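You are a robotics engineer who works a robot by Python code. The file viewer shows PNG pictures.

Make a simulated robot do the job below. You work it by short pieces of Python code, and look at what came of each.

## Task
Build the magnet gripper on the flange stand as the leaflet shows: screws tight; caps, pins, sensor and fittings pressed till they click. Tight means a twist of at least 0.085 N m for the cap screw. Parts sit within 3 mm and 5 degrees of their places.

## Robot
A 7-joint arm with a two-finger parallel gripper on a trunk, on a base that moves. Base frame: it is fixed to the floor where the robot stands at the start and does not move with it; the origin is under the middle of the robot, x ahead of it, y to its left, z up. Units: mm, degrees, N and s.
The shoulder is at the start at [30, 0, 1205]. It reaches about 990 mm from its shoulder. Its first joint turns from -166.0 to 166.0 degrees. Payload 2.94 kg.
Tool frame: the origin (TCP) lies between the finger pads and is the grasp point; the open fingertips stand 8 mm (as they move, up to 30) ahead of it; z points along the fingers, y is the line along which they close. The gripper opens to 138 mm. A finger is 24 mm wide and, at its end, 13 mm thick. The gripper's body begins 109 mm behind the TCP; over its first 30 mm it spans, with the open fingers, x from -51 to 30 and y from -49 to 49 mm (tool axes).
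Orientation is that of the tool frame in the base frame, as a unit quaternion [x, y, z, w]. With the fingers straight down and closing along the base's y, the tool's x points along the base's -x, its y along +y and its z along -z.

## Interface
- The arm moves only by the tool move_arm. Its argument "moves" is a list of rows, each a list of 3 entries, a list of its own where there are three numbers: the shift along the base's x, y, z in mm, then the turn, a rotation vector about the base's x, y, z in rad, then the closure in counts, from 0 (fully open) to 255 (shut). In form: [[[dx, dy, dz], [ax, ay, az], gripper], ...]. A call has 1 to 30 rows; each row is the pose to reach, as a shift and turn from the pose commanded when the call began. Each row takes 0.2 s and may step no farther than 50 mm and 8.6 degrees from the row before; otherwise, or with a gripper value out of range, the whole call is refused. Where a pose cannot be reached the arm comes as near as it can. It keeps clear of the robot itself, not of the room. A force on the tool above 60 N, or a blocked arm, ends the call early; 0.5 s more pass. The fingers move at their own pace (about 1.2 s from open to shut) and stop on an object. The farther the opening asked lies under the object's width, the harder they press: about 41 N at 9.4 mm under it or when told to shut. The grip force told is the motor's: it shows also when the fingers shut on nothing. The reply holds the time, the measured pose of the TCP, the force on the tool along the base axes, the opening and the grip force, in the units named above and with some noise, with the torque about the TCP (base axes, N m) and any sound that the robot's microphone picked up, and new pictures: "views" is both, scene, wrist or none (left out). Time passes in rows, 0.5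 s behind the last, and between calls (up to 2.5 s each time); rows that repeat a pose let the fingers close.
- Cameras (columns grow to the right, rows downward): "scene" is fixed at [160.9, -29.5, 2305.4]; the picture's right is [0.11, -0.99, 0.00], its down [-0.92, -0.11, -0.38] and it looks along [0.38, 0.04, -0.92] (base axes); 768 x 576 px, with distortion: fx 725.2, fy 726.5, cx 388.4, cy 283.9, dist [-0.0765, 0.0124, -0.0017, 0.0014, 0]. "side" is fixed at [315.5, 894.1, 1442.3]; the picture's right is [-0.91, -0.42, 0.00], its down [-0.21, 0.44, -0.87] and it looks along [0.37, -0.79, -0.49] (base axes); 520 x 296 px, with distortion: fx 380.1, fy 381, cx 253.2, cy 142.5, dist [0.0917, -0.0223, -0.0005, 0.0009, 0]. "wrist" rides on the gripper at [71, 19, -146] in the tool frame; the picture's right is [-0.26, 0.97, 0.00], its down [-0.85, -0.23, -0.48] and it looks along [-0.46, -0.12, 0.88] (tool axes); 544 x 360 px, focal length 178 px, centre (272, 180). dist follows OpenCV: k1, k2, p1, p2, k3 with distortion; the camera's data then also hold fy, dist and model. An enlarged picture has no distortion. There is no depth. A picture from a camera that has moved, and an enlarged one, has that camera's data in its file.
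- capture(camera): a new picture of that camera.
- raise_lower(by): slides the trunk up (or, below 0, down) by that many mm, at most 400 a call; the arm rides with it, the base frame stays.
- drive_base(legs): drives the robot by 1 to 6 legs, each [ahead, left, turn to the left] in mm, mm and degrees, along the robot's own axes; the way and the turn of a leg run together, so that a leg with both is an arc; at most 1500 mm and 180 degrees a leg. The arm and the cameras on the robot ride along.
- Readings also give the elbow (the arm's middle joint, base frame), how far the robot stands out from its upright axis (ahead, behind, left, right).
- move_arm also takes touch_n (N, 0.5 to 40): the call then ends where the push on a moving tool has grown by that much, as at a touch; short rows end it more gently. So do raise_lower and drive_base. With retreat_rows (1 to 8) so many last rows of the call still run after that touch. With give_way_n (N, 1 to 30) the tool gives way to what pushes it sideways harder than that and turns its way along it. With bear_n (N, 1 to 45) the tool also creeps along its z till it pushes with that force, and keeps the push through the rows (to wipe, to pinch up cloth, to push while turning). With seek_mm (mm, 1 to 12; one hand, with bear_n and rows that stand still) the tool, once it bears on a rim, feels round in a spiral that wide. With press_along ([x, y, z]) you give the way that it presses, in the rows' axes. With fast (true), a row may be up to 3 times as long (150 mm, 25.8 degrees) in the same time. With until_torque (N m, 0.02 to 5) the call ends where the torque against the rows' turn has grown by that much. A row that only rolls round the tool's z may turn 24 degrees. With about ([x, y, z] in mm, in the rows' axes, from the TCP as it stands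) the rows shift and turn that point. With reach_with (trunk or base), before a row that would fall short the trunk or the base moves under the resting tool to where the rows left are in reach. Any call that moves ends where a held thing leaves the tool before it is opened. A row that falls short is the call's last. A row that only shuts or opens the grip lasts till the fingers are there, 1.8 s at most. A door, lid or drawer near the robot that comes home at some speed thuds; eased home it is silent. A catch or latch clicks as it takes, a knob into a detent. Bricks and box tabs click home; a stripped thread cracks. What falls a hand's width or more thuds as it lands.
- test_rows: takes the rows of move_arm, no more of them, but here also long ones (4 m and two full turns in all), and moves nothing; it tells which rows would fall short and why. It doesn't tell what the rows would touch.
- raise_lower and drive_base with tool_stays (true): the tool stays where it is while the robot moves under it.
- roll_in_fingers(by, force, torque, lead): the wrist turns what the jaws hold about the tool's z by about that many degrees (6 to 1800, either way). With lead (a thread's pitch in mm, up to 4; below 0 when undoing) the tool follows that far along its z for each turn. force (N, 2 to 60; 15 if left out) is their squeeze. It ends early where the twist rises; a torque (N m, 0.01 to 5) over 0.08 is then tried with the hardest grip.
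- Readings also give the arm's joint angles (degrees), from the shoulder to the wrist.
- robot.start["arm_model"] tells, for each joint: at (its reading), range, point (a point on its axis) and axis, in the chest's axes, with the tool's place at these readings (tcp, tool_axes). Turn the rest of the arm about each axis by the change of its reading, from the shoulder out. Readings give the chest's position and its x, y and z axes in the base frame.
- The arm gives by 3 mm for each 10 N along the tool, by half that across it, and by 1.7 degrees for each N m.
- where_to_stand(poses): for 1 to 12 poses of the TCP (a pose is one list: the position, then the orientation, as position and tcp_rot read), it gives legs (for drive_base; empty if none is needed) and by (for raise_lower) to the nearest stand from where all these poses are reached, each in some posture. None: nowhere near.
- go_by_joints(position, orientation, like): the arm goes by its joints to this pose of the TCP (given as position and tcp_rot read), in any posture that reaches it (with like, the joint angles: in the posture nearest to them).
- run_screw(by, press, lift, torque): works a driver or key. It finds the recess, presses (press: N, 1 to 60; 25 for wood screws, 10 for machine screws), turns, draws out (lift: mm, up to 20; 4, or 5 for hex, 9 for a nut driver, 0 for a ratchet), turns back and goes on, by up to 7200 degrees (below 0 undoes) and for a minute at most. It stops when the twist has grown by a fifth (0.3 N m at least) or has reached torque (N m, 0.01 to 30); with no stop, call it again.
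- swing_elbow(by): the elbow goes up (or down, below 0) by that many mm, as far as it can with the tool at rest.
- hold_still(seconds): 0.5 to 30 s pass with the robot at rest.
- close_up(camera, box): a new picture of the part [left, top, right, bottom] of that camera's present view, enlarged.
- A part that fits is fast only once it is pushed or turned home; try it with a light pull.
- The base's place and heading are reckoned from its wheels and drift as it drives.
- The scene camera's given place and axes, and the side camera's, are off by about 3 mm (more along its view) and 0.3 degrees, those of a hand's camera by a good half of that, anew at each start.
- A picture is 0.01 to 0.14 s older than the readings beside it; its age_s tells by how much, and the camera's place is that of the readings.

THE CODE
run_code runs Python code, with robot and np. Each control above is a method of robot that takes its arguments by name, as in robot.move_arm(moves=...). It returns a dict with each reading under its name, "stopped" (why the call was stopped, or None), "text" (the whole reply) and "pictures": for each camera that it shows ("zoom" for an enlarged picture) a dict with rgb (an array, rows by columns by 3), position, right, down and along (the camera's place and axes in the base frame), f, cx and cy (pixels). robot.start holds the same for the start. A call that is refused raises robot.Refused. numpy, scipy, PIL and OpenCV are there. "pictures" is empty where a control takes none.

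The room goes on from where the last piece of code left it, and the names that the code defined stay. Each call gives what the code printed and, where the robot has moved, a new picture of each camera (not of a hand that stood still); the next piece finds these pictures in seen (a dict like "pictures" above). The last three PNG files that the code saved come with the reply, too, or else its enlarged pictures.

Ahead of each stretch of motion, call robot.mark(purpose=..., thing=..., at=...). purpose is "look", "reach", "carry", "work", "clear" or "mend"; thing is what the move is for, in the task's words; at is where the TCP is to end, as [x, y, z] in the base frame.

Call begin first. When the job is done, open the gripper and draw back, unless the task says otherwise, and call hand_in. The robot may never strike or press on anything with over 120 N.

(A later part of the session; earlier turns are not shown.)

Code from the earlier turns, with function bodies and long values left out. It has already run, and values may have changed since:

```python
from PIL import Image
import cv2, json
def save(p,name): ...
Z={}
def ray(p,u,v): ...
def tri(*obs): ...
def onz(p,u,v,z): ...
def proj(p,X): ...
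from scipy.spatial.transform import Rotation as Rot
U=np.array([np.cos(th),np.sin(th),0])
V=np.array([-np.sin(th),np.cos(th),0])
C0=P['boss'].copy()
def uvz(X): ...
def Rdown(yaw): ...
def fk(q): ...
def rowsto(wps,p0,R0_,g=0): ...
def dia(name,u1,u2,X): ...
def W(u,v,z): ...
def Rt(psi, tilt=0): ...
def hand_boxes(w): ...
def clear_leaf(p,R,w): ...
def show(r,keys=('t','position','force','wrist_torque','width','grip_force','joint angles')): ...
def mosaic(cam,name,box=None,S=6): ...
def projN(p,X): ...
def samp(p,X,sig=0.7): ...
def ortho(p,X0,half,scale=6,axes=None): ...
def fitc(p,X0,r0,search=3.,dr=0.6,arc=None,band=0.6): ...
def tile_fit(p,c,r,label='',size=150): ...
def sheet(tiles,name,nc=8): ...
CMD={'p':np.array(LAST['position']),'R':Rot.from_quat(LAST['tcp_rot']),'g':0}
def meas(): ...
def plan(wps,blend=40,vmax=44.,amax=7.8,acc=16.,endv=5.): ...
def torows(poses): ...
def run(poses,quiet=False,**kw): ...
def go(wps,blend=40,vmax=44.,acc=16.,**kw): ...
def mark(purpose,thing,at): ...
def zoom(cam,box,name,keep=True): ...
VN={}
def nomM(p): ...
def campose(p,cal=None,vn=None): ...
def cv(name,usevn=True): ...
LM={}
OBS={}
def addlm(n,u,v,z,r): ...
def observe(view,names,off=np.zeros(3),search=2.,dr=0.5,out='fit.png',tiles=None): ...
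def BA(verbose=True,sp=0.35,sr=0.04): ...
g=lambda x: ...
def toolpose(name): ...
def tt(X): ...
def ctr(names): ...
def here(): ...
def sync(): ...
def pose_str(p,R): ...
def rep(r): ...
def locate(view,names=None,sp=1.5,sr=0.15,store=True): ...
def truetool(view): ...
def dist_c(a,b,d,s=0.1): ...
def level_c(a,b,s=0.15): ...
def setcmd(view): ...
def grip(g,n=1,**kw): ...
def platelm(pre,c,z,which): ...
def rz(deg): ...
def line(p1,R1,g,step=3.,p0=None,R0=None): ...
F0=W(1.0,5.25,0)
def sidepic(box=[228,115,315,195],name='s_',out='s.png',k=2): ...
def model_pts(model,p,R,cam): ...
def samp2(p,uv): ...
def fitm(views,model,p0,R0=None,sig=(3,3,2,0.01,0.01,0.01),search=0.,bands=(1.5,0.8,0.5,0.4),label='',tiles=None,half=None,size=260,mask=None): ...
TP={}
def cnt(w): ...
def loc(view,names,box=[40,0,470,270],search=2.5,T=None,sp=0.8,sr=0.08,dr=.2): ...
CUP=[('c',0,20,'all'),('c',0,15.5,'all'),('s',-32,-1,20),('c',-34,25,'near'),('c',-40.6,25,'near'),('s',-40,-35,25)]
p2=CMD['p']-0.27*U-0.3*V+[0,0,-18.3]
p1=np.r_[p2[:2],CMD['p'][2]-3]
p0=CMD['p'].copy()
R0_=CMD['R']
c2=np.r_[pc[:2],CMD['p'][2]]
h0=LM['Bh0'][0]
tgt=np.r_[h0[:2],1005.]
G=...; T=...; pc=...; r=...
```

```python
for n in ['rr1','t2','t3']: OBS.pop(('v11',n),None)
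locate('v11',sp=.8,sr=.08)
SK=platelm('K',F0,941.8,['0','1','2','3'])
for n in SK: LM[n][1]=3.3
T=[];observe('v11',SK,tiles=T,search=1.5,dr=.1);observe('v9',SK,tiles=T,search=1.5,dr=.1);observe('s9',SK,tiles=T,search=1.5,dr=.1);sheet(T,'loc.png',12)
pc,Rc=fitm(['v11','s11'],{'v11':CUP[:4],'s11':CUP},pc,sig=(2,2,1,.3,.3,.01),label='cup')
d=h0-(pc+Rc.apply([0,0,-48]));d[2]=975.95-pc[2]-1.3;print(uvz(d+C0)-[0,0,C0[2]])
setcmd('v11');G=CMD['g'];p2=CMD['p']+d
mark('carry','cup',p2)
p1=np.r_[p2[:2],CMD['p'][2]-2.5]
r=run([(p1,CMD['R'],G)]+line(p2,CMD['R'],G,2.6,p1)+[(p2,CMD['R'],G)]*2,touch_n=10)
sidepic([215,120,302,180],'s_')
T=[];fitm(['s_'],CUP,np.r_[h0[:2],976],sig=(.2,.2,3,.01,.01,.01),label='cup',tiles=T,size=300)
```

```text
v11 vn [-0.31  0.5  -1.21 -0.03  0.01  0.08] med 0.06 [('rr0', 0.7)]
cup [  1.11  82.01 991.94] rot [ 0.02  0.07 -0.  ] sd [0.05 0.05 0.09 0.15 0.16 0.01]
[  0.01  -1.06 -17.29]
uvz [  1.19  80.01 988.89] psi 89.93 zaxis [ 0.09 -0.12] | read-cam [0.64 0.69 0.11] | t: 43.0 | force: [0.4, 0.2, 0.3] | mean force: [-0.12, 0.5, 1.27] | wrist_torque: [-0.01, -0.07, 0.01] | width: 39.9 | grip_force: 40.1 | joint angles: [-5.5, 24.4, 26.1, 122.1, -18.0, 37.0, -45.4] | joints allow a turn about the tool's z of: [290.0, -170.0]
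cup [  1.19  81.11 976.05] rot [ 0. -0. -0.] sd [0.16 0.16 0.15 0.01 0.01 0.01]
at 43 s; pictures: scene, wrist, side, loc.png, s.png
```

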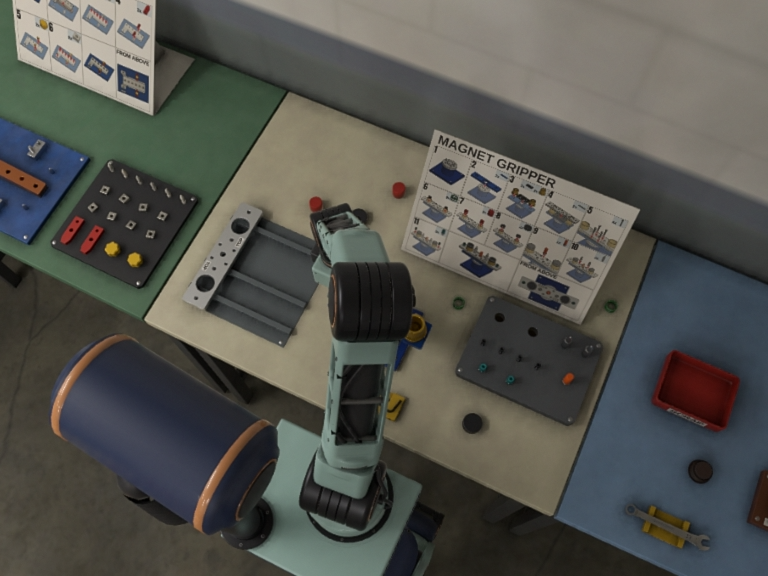

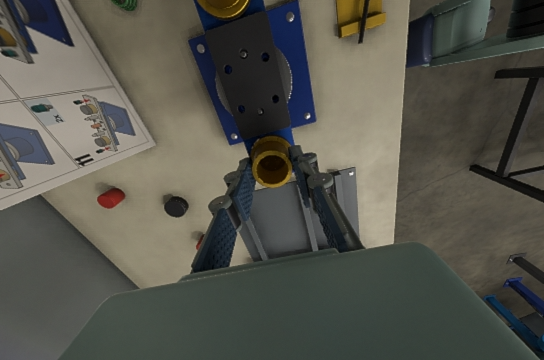

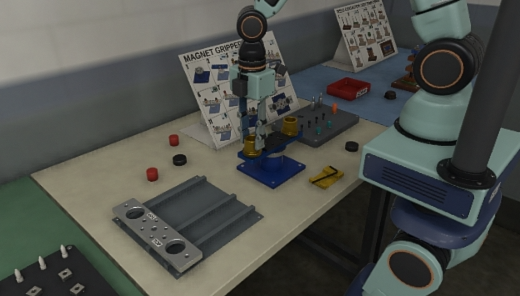

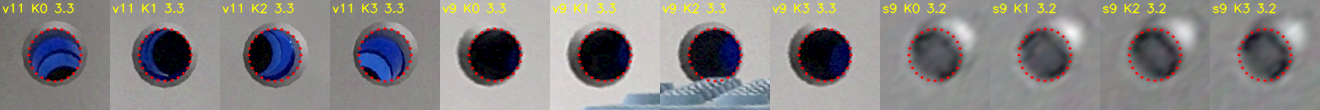

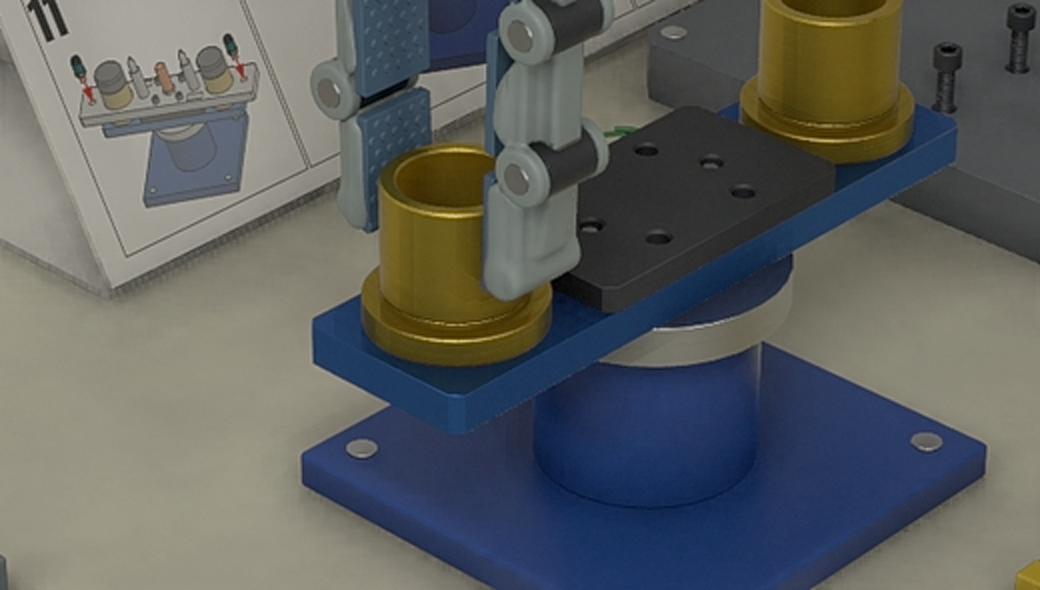

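```python
TN=['t0','t1','t2','t3','tc0','tc1'];ct=ctr(TN);print(uvz(ct),[uvz(LM[n][0]) for n in TN+['tf0','tf1']])
ct[2]+=0.8-9.5+30
p0=CMD['p'].copy();R0_=CMD['R']
mark('clear','cup',p0+[0,0,35]);grip(cnt(55),quiet=True)
mark('reach','top plate',ct)
r=go([(p0+[0,0,48],R0_,cnt(55)),(np.r_[ct[:2],990],Rt(0),cnt(69)),(ct,Rt(0),cnt(69))],blend=[18,45])
loc('v12',['t0','t1','t2','t3','tc0','tc1','tf1','tp1','rr0','rr1','rD','rA'],box=[20,0,360,260])
zoom('scene',[318,268,446,364],'c12',keep=False);sidepic([228,105,315,185],'s12')
T=[]
CP={}
for k,n in [('L','Bh0'),('R','Bh1')]: CP[k],_=fitm(['c12','s12'],CUP,np.r_[LM[n][0][:2],976],sig=(1,1,1,.01,.01,.01),label=k,tiles=T)
sheet(T,'fit.png')
```

```text
[  0.01 385.12 874.92] [array([ 17.56, 402.8 , 875.01]), array([-17.76, 402.88, 874.89]), array([-17.62, 367.43, 874.86]), array([ 17.77, 367.46, 874.89]), array([ 76.03, 385.24, 874.91]), array([-75.95, 384.93, 874.94]), array([113.91, 385.37, 875.35]), array([-114.08,  385.09,  875.38])]
uvz [ -0.4  384.93 897.12] psi 0.15 zaxis [0.18 0.03] | read-cam [ 2.25 -1.15  0.68] | t: 47.8 | force: [0.0, 0.0, -0.4] | wrist_torque: [-0.02, 0.0, -0.02] | width: 68.9 | grip_force: 0.0 | joint angles: [-50.6, 56.9, 6.1, 74.6, -6.9, 48.8, 58.9] | joints allow a turn about the tool's z of: [150.0, -260.0]
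v12 vn [-0.44 -0.66 -0.8  -0.05 -0.11  0.04] med 0.51 [('t0', 0.5), ('t1', 0.6), ('t2', 0.6), ('tc1', 0.5), ('tp1', 0.7), ('rr0', 2.0)]
true uvz [ -0.29 384.17 896.47] psi 0.19 zaxis [0.3  0.02] | cmd uvz [  0.01 385.12 896.22] psi 0.00 zaxis [0. 0.]
L [  1.83  80.8  975.77] rot [-0. -0.  0.] sd [0.07 0.05 0.12 0.01 0.01 0.01]
R [  1.1  -71.36 975.78] rot [-0. -0.  0.] sd [0.07 0.06 0.13 0.01 0.01 0.01]
at 48 s; pictures: scene, wrist, side, loc.png, s.png, fit.png
```

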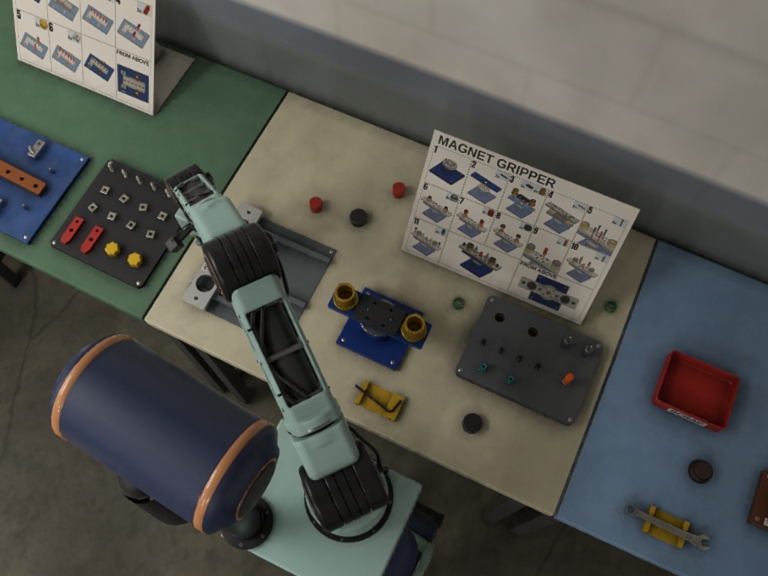

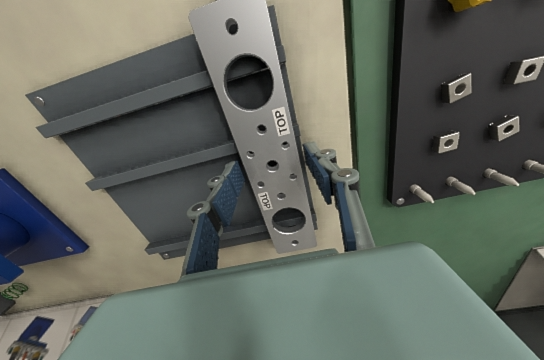

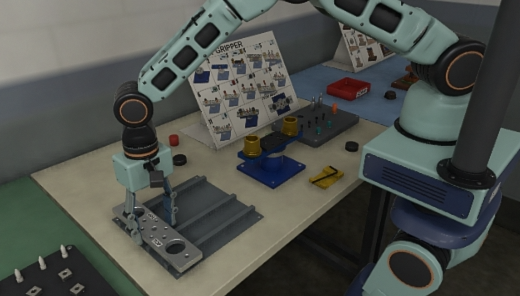

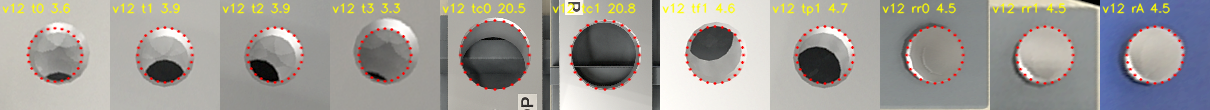

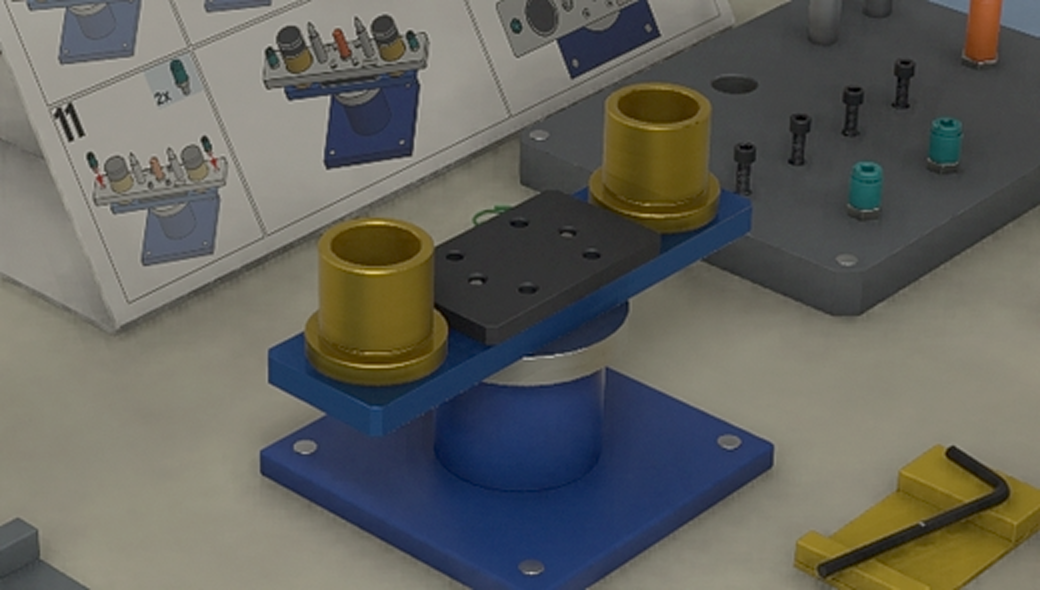

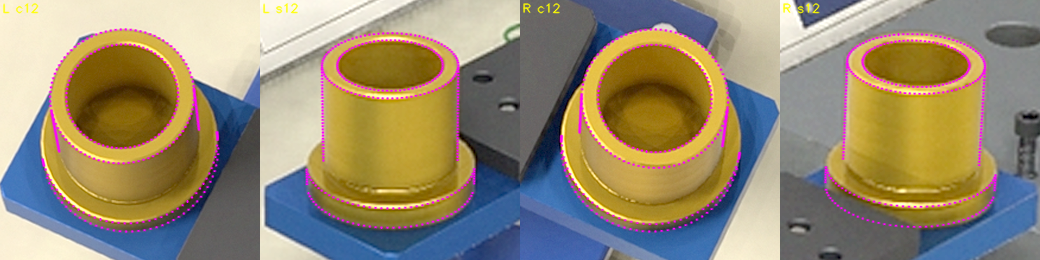

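```python
setcmd('v12')
for k in [k for k in OBS if k[0]=='v12']: OBS.pop(k)
c=np.r_[ct[:2],CMD['p'][2]]
r=run([(c,Rt(0.1),cnt(62)),(c,Rt(0.1),182)],quiet=True);r=grip(182)
tgt=np.r_[((CP['L']+CP['R'])/2)[:2],1014.]
mark('carry','top plate',tgt)
def hole(x,y,r,ch=0.8): return [('c',0,r+ch,'all',x,y),('c',-ch,r,'far',x,y)]
TOP=[('l',(28,-126,0),(28,126,0)),('l',(-28,-126,0),(-28,126,0)),('l',(-24,130,0),(24,130,0)),('l',(-24,-130,0),(24,-130,0))]
for sx in(1,-1):
    TOP+=hole(0,76*sx,20.5)+hole(17.68*sx,17.68,3.3)+hole(17.68*sx,-17.68,3.3)
if 50<r['width']<58:
    r=go([(np.r_[c[:2],1020],Rt(0),182),(np.r_[tgt[:2],1040],Rt(89.8),182),(tgt,Rt(89.8),182)],blend=[70,18])
    sidepic([215,100,315,170],'s13')
    loc('v13',['rB','rC','rr0','rr1','tA','tD'],box=[60,0,420,260]);Image.fromarray(Z['v13']['rgb']).resize((1080,780)).save('m.png')
```

```text
uvz [  0.91 386.26 896.36] psi 0.29 zaxis [0.13 0.01] | read-cam [-0.9  -0.46  1.44] | t: 48.8 | force: [0.1, -0.1, 0.5] | mean force: [-0.33, -0.69, 0.76] | wrist_torque: [-0.17, -0.13, -0.02] | width: 55.5 | grip_force: 41.2 | joint angles: [-50.7, 57.0, 6.1, 74.2, -7.0, 49.0, 58.8] | joints allow a turn about the tool's z of: [150.0, -260.0]
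uvz [   2.89    4.65 1013.56] psi 89.50 zaxis [-0.03 -0.03] | read-cam [-0.8  -0.45  1.34] | t: 52.9 | force: [-0.4, 0.0, -3.2] | wrist_torque: [0.0, 0.02, -0.02] | width: 55.5 | grip_force: 40.6 | joint angles: [2.6, 16.7, 22.4, 126.5, -10.1, 38.4, -62.1] | joints allow a turn about the tool's z of: [300.0, -160.0]
drop rB 0.21; v13 vn [-0.13  0.1   1.1  -0.02 -0.07 -0.02] med 0.04 [('rr0', 1.3)]
true uvz [   2.93    4.71 1014.69] psi 89.49 zaxis [ 0.04 -0.02] | cmd uvz [   1.47    4.72 1014.  ] psi 89.80 zaxis [0. 0.]
at 53 s; pictures: scene, wrist, side, s.png, loc.png, m.png
```

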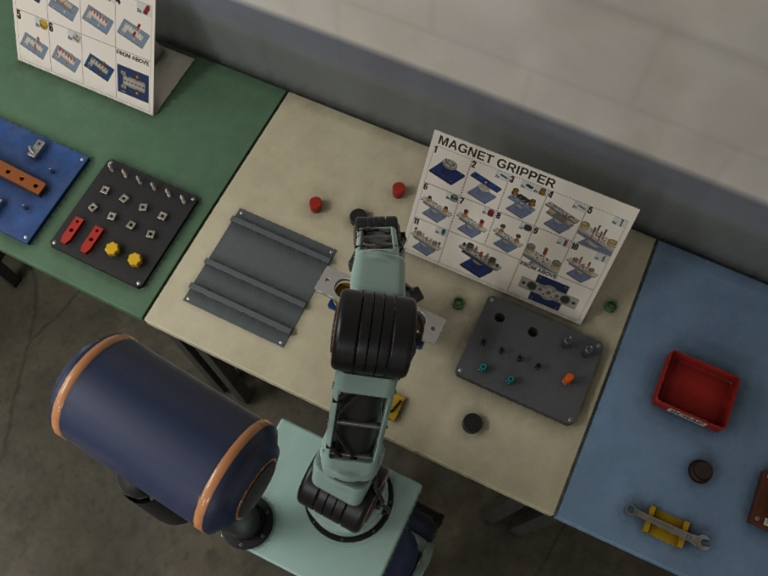

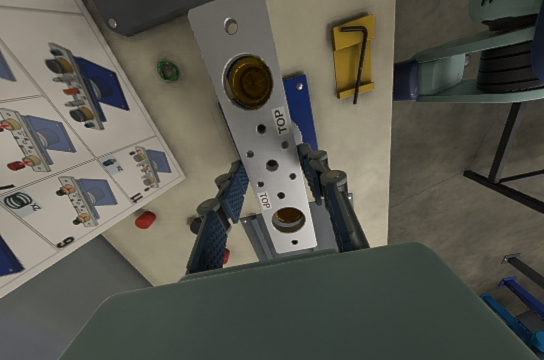

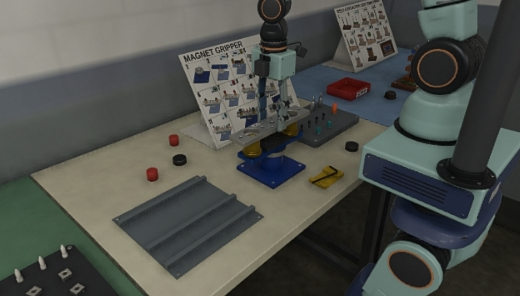

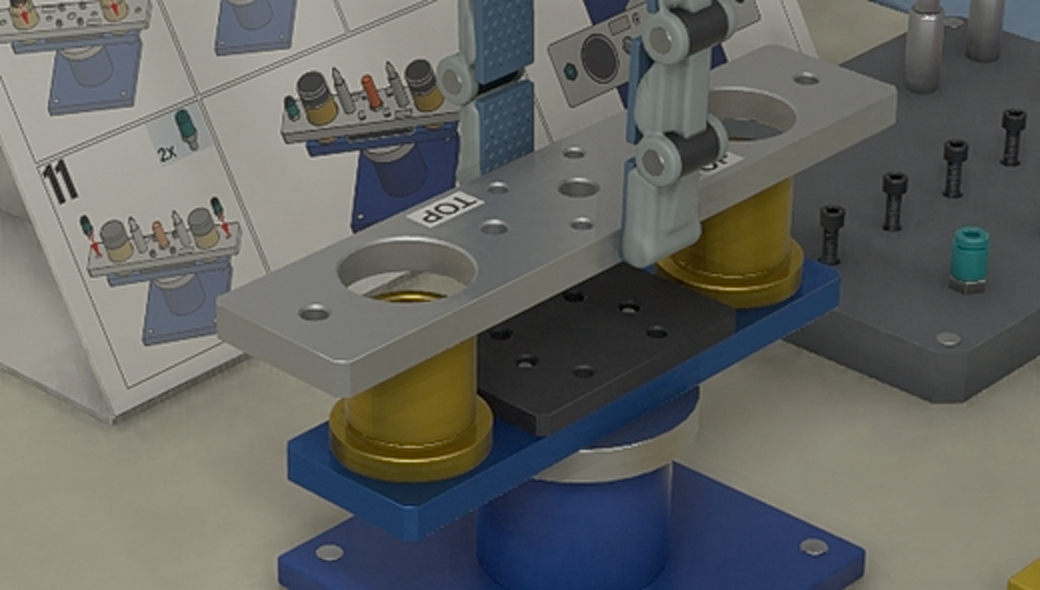

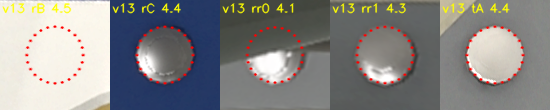

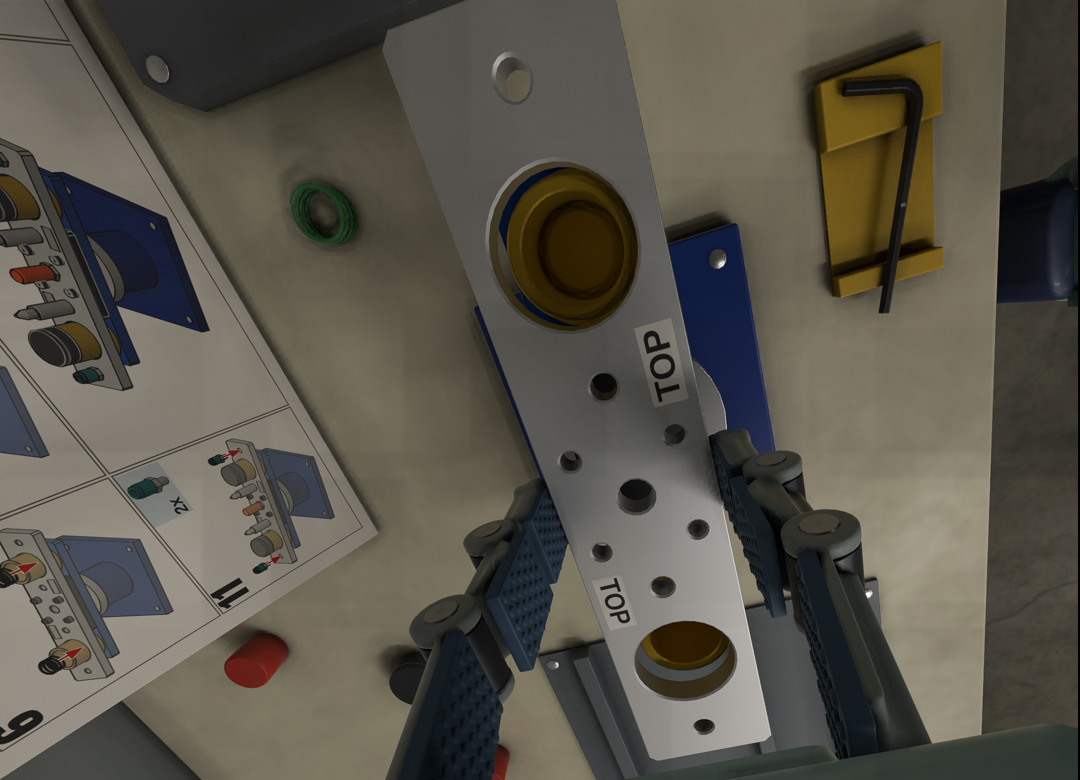

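```python
OBS.pop(('v13','rr0'));locate('v13',sp=.8,sr=.08)
p,R=truetool('v13');T=[]
pt,Rp=fitm(['v13','s13'],TOP,p+[0,0,-20.8],rz(-0.5),sig=(2,2,1,.5,.5,1),search=2,label='top',tiles=T,size=700);sheet(T,'fit.png')
T=[];pr,_=fitm(['v13'],CUP[:2],CP['R'],sig=(1,1,.1,.01,.01,.01),label='cupR',tiles=T)
for s in(1,-1): print(uvz(pt+Rp.apply(76*s*V+[0,0,-12])))
print(uvz(CP['L']),uvz(CP['R']))
```

```text
v13 vn [ 0.03  0.01  1.22 -0.   -0.03 -0.02] med 0.02 []
top [  2.52   4.47 993.34] rot [-0.18  0.2  -0.61] sd [0.03 0.04 0.05 0.03 0.15 0.02]
cupR [  0.92 -71.45 975.77] rot [ 0.  0. -0.] sd [0.05 0.05 0.1  0.01 0.01 0.01]
[  3.29  80.43 981.1 ]
[  1.67 -71.56 981.57]
[  1.83  80.8  975.77] [  1.1  -71.36 975.78]
at 53 s; pictures: fit.png
```

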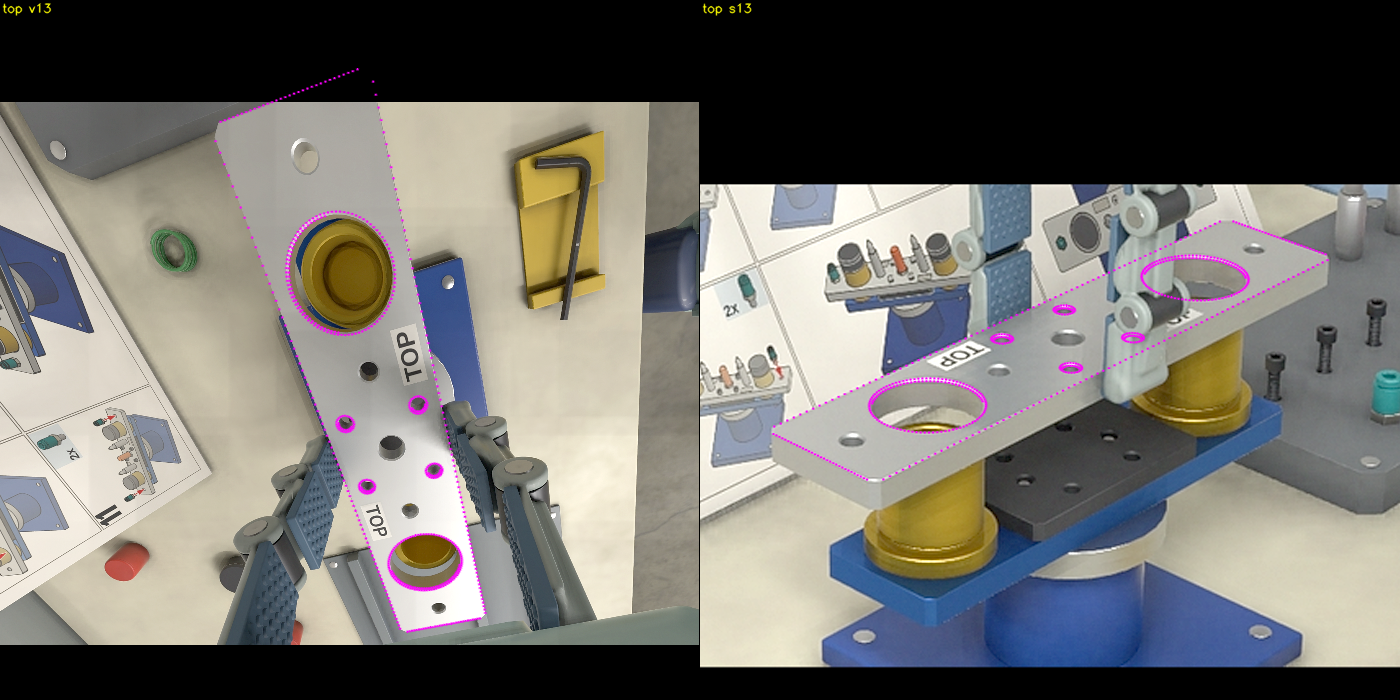

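```python
setcmd('v13');G=CMD['g']
R1=Rot.from_rotvec(np.radians(0.15*U-0.15*V))*rz(0.42)*CMD['R']
p1=CMD['p']-1.1*U+0.3*V+[0,0,-1.5]
pm=p1+[0,0,-12];p2=p1-0.3*U+0.1*V+[0,0,-38.7];R2=rz(0.2)*R1
mark('carry','top plate',p2)
r=run([(p1,R1,G)]+line(pm,R1,G,2.4,p1,R1)+line(p2+[0,0,6],R2,G,4.5,pm,R1)+line(p2,R2,G,2,p2+[0,0,6],R2)+[(p2,R2,G)]*2,touch_n=10)
sidepic([215,110,315,180],'s14')
T=[];pt,Rp=fitm(['s14'],TOP,np.r_[W(1.1,4.9,0)[:2],954.6],rz(0),sig=(.5,.5,2,.1,.1,.5),label='top',tiles=T,size=500)
```

```text
uvz [  0.74   4.77 975.42] psi 90.56 zaxis [0.02 0.09] | read-cam [-0.41  1.8   0.18] | t: 56.2 | force: [0.0, 0.3, 0.2] | mean force: [0.04, 0.09, 0.07] | wrist_torque: [0.21, -0.1, 0.07] | width: 55.5 | grip_force: 40.9 | joint angles: [0.6, 21.8, 20.5, 128.2, -14.0, 31.9, -59.6] | joints allow a turn about the tool's z of: [300.0, -160.0]
top [  0.87   4.63 954.23] rot [0.01 0.02 0.3 ] sd [0.33 0.38 0.28 0.06 0.09 0.12]
at 56 s; pictures: scene, wrist, side, s.png
```

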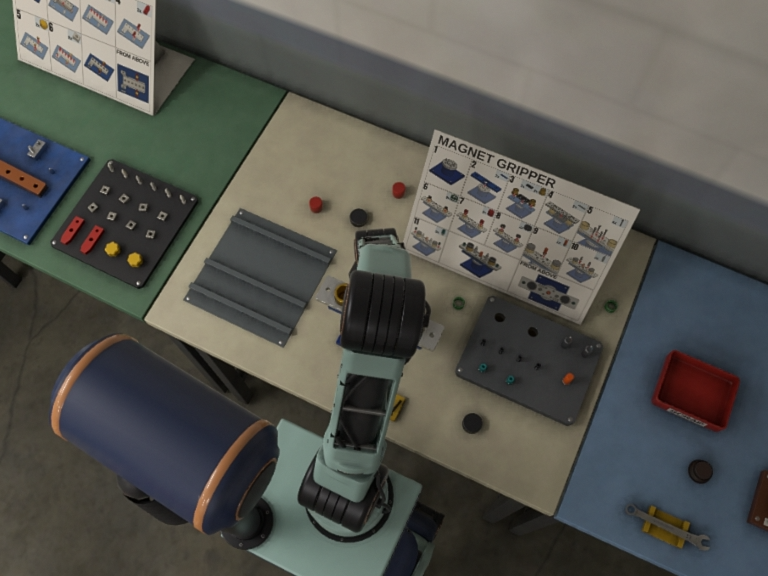

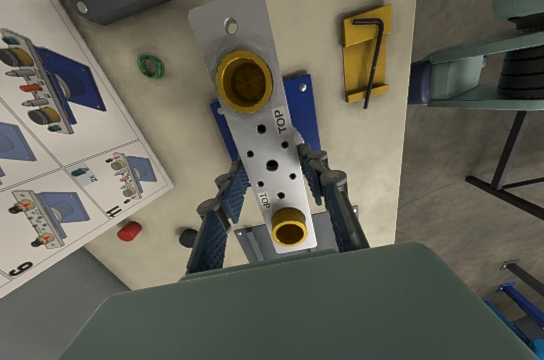

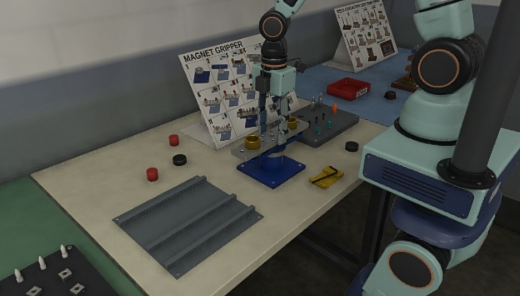

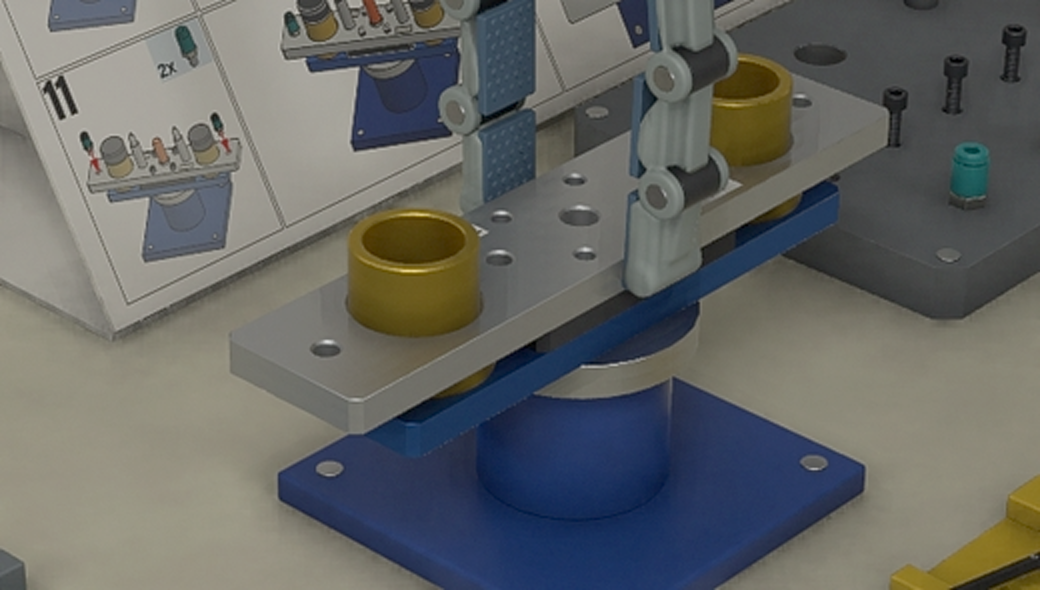

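```python
SCR=[('c',0,4.5,'far'),('s',-5.6,-0.6,5),('c',-6,5,'near'),('s',-17,-9,2.9)]
T=[]
for i,(vs) in enumerate([['ctray','s_tray2','v8','v9'],['ctray','s_tray2','v8'],['ctray','s_tray2','v8','v10'],['ctray','s_tray2','v10']]):
    TP['scr%d'%i],R=fitm(vs,SCR,W(56.3,-205-40*i,890.5),sig=(2,2,1.5,.5,.5,.01),search=1.5,label='scr%d'%i,tiles=T,size=190)
sheet(T,'fit.png',7)
```

```text
scr0 [  56.28 -205.06  891.76] rot [-0.03  0.05 -0.  ] sd [0.08 0.08 0.17 0.44 0.42 0.01]
scr1 [  57.27 -246.39  890.6 ] rot [-0.    0.01  0.  ] sd [0.14 0.12 0.31 0.44 0.46 0.01]
scr2 [  56.34 -285.12  891.14] rot [ 0.1  -0.03  0.  ] sd [0.11 0.1  0.29 0.42 0.43 0.01]
scr3 [  56.5  -325.23  891.63] rot [-0.   -0.02 -0.  ] sd [0.1  0.09 0.25 0.46 0.47 0.01]
at 56 s; pictures: fit.png
```

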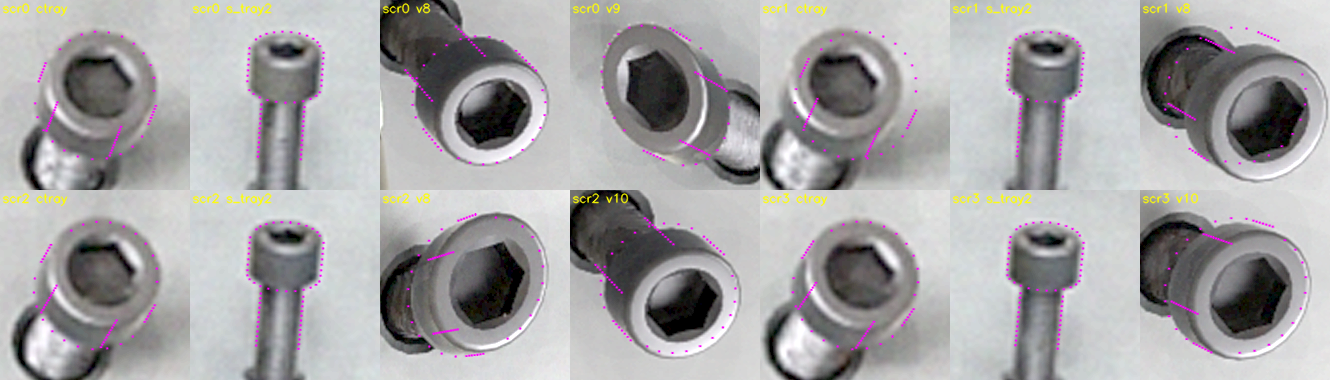

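```python
for i in range(4): TP['scr%d'%i]=W(56.3,-205.1-40.02*i,891.7)
p0=CMD['p'].copy();R0_=CMD['R']
mark('clear','top plate',p0+[0,0,45]);grip(cnt(66),quiet=True)
s=TP['scr0']+[0,0,38]
mark('reach','cap screw',TP['scr0']+[0,0,25])
r=go([(p0+[0,0,58],R0_,cnt(66)),(np.r_[s[:2],1015],Rt(90),cnt(22)),(s,Rt(90),cnt(22))],blend=[22,45])
loc('v15',['tA','tD','rB','rC'],box=[100,0,460,260]);Image.fromarray(Z['v15']['rgb']).resize((1080,780)).save('m.png')
sidepic([275,95,345,145],'s15')
```

```text
uvz [  55.29 -206.02  928.16] psi 90.19 zaxis [-0.09  0.07] | read-cam [-1.02  2.67 -0.26] | t: 59.4 | force: [-0.4, 0.1, -0.3] | wrist_torque: [0.02, 0.01, 0.01] | width: 22.4 | grip_force: 0.0 | joint angles: [24.1, 32.6, 12.3, 119.6, -13.5, 29.2, -91.6] | joints allow a turn about the tool's z of: [330.0, -120.0]
v15 vn [-0.07  0.87  0.55  0.05  0.04  0.01] med 0.13 []
true uvz [  54.79 -205.13  928.73] psi 90.19 zaxis [-0.15  0.11] | cmd uvz [  56.3 -205.1  929.7] psi 90.00 zaxis [0. 0.]
at 59 s; pictures: scene, wrist, side, loc.png, m.png, s.png
```

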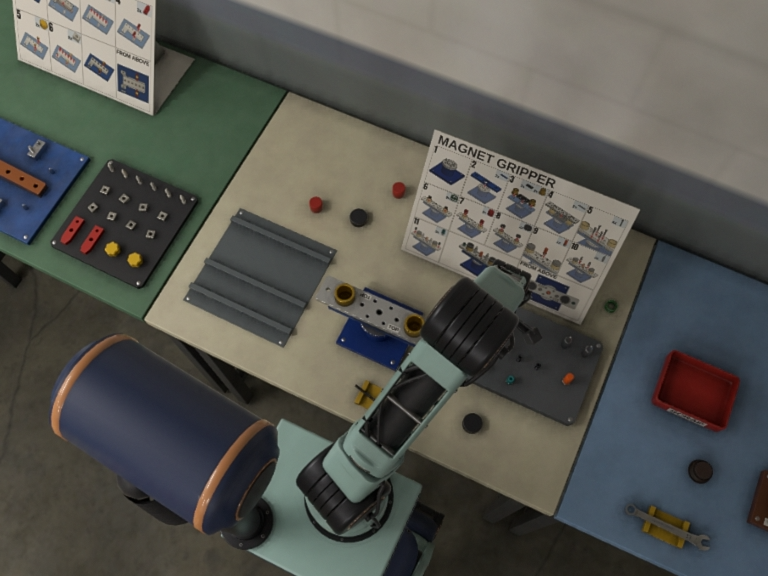

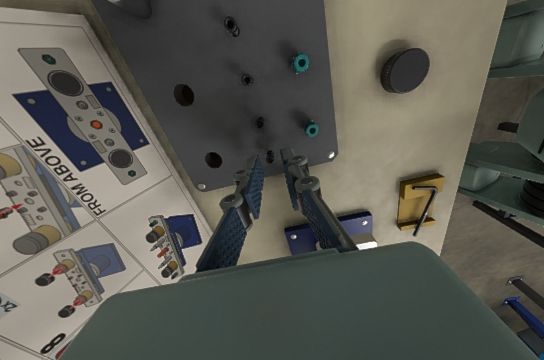

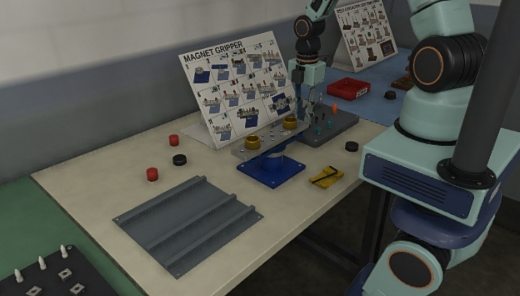

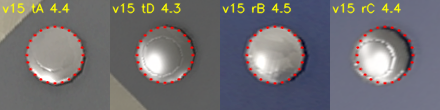

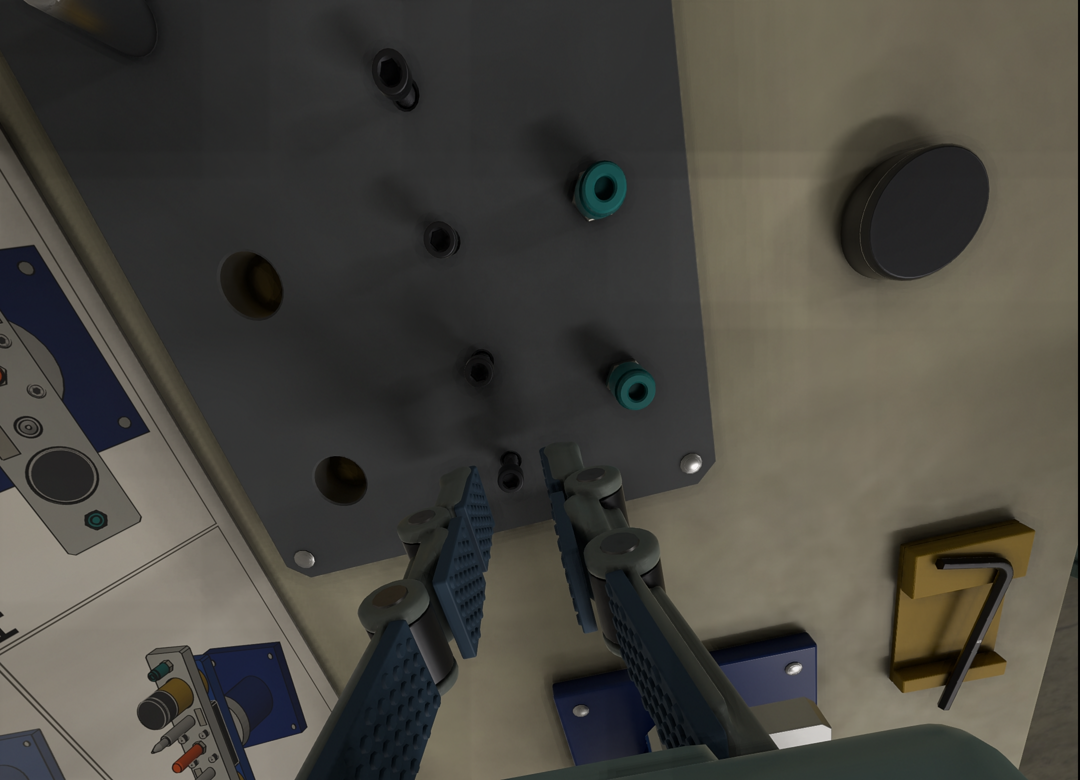

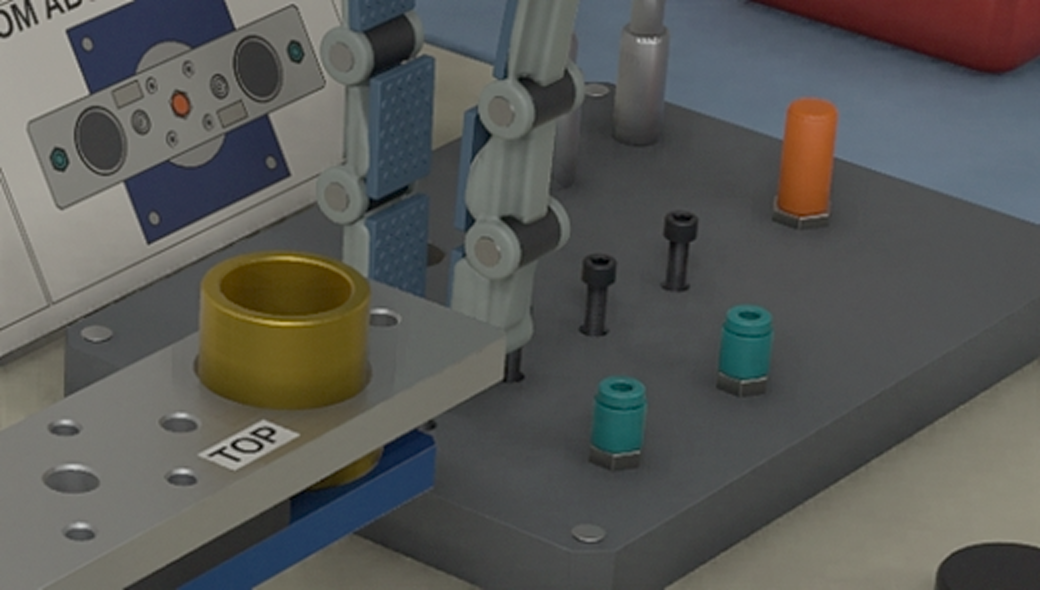

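```python
q=cv('v15');p,R=truetool('v15')
im=g(q['rgb'][860:1180,860:1240]).copy();im=cv2.resize(im,None,fx=3,fy=3,interpolation=cv2.INTER_CUBIC)
im2=cv2.resize(g(Z['s15']['rgb'][70:200,150:300]),None,fx=6,fy=6,interpolation=cv2.INTER_CUBIC);q2=cv('s15')
for sy in(1,-1):
    for sx in(1,-1):
        for z,col in((30,(255,0,0)),(-3.5,(0,255,0))):
            X=p+R.apply([12.3*sx,11.4*sy,z])
            uv=(projN(q,X)-[860,860]+.5)*3-.5;cv2.circle(im,tuple(int(a) for a in uv),3,col,-1)
            uv=(projN(q2,X)-[150,70]+.5)*6-.5;cv2.circle(im2,tuple(int(a) for a in uv),3,col,-1)
Image.fromarray(im).save('a.png');Image.fromarray(im2).save('b.png')
zoom('scene',[312,262,440,358],'c15',keep=False);zoom('side',[225,112,312,165],'s15b',keep=False)
T=[];PT,RT=fitm(['c15','s15b'],TOP,pt,Rp,sig=(1,1,1,.1,.1,.5),label='top',tiles=T,size=600);sheet(T,'fit.png')
```

```text
top [  0.46   4.75 954.49] rot [0.06 0.06 0.45] sd [0.05 0.06 0.07 0.05 0.09 0.04]
at 59 s; pictures: a.png, b.png, fit.png
```

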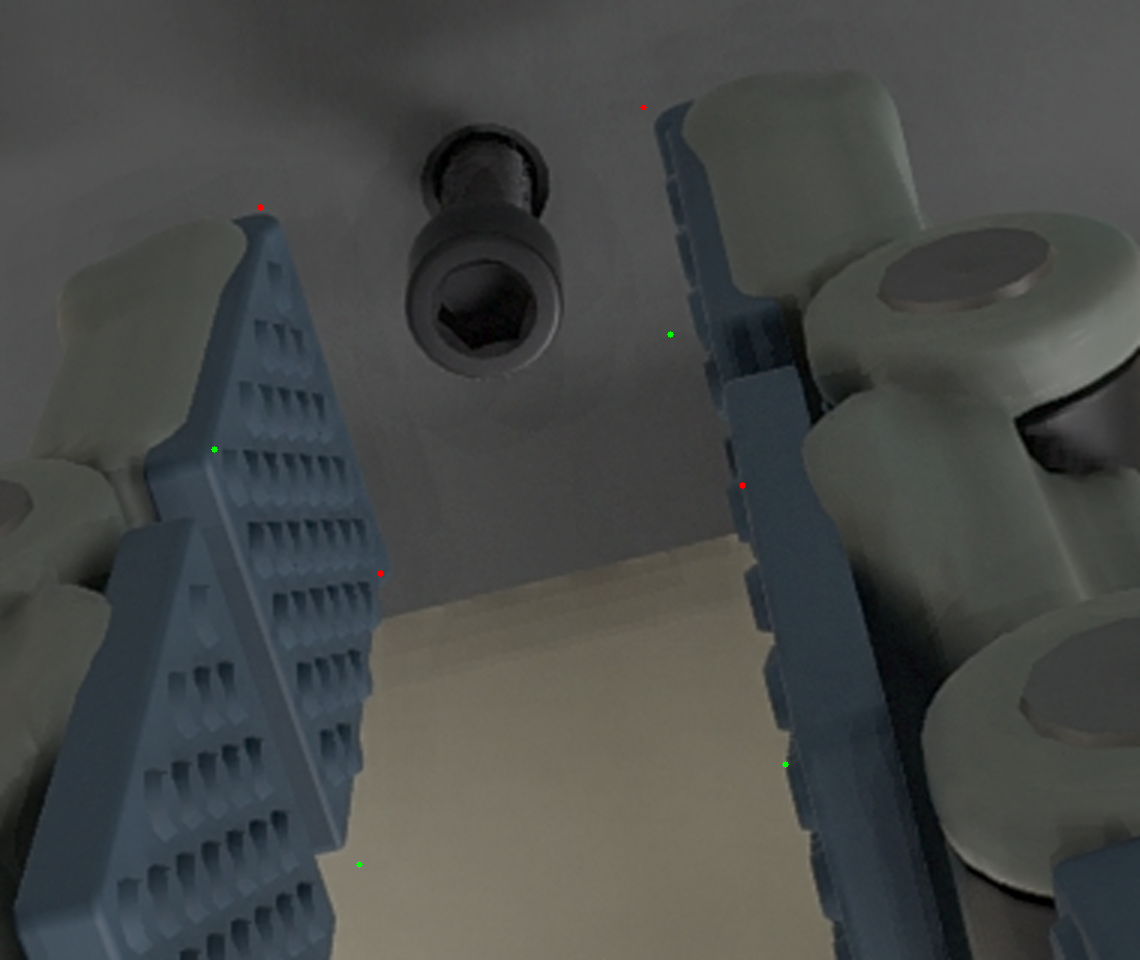

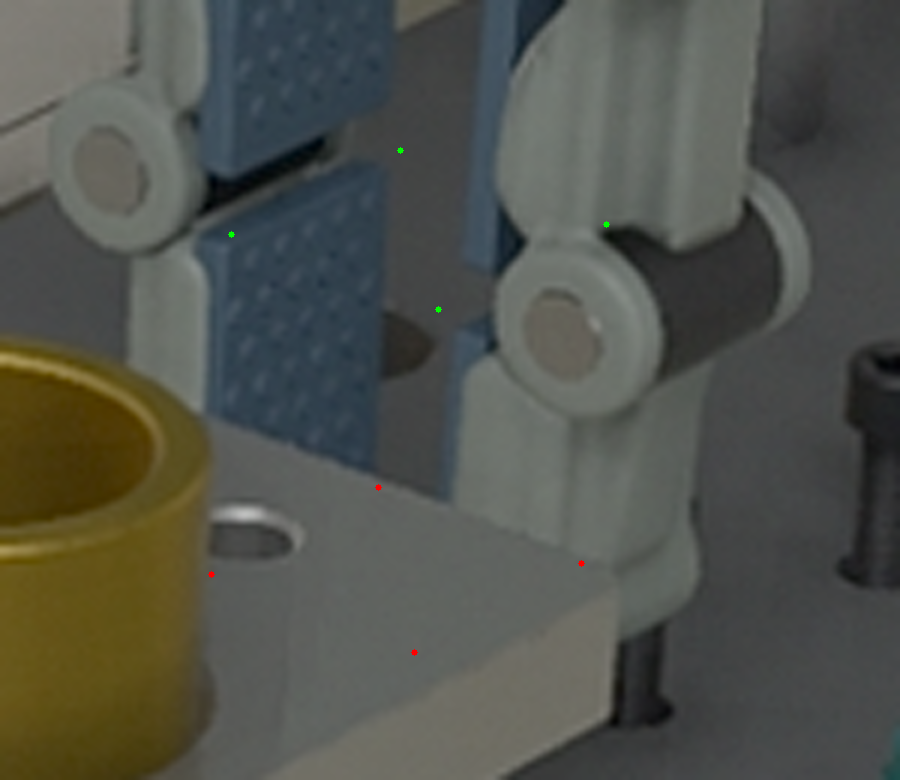

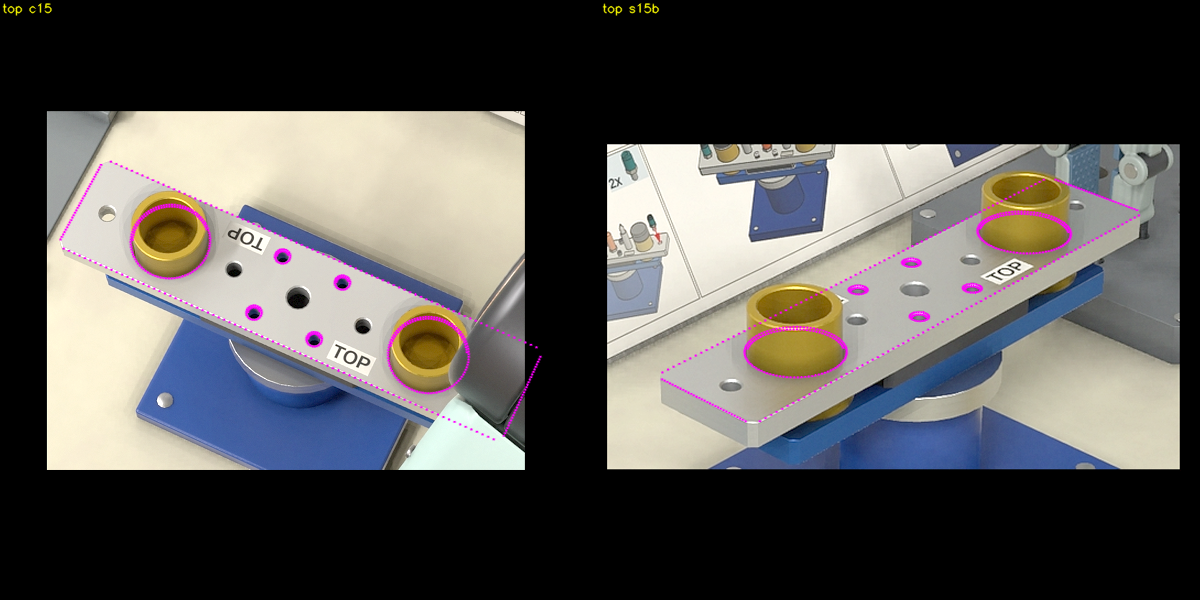

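```python
FC=np.array([0,0.5,0]);EXT=30.5
def tcp_for(tip,R): return np.asarray(tip)-R.apply(FC+[0,0,EXT])
ps,_=fitm(['v15'],SCR,TP['scr0'],sig=(1,1,.05,.01,.01,.01),label='scr0')
setcmd('v15');R=Rt(90);s=tcp_for(ps+[0,0,-5],R)
mark('reach','cap screw',s)
r=run(line(s,R,cnt(20),4.)[:-1]+[(s,R,cnt(18))],quiet=True);r=grip(255)
def tophole(x,y): return PT+RT.apply(x*U+y*V)
HOLES=[tophole(17.68,17.68),tophole(-17.68,-17.68),tophole(-17.68,17.68),tophole(17.68,-17.68)]
for n,h_ in zip(['T0','T2','T1','T3'],HOLES): LM[n]=[h_-[0,0,.8],3.3]
tgt=tcp_for(HOLES[0]+[0,0,48],R)
mark('carry','cap screw',tgt)
if 6<r['width']<12:
    r=go([(s+[0,0,30],R,255),(np.r_[s[:2],1060],R,255),(np.r_[tgt[:2],1065],R,255),(tgt,R,255)],blend=[10,55,20])
    sidepic([235,100,305,160],'s16')
    loc('v16',['rB','rC','rr0','rr1','tA','tD','T2','T3'],box=[60,0,420,260]);Image.fromarray(Z['v16']['rgb'][500:1300,900:1700]).save('m.png')
```

```text
scr0 [  56.2  -204.89  891.7 ] rot [0. 0. 0.] sd [0.1  0.15 0.05 0.01 0.01 0.01]
uvz [  57.19 -205.36  918.04] psi 90.22 zaxis [-0.11  0.06] | read-cam [-0.93  1.42  0.16] | t: 61.2 | force: [-0.3, 0.7, 0.2] | mean force: [-0.04, -0.25, 0.19] | wrist_torque: [0.0, -0.02, 0.02] | width: 10.3 | grip_force: 40.8 | joint angles: [23.7, 34.2, 11.8, 119.2, -14.0, 28.0, -91.2] | joints allow a turn about the tool's z of: [330.0, -120.0]
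uvz [  18.4    22.9  1033.23] psi 90.16 zaxis [-0.08  0.05] | read-cam [-0.18  0.63 -0.03] | t: 64.1 | force: [1.2, -0.5, -0.3] | wrist_torque: [0.01, -0.03, 0.0] | width: 10.3 | grip_force: 40.7 | joint angles: [3.3, 17.6, 25.6, 121.8, -10.9, 42.8, -60.4] | joints allow a turn about the tool's z of: [250.0, -160.0]
v16 vn [ 0.61  0.13 -0.72 -0.07  0.03  0.05] med 0.07 [('rr0', 0.9), ('rr1', 2.4)]
true uvz [  18.86   23.04 1032.41] psi 90.21 zaxis [-0.08 -0.04] | cmd uvz [  18.5    22.57 1032.98] psi 90.00 zaxis [0. 0.]
at 64 s; pictures: scene, wrist, side, s.png, loc.png, m.png
```

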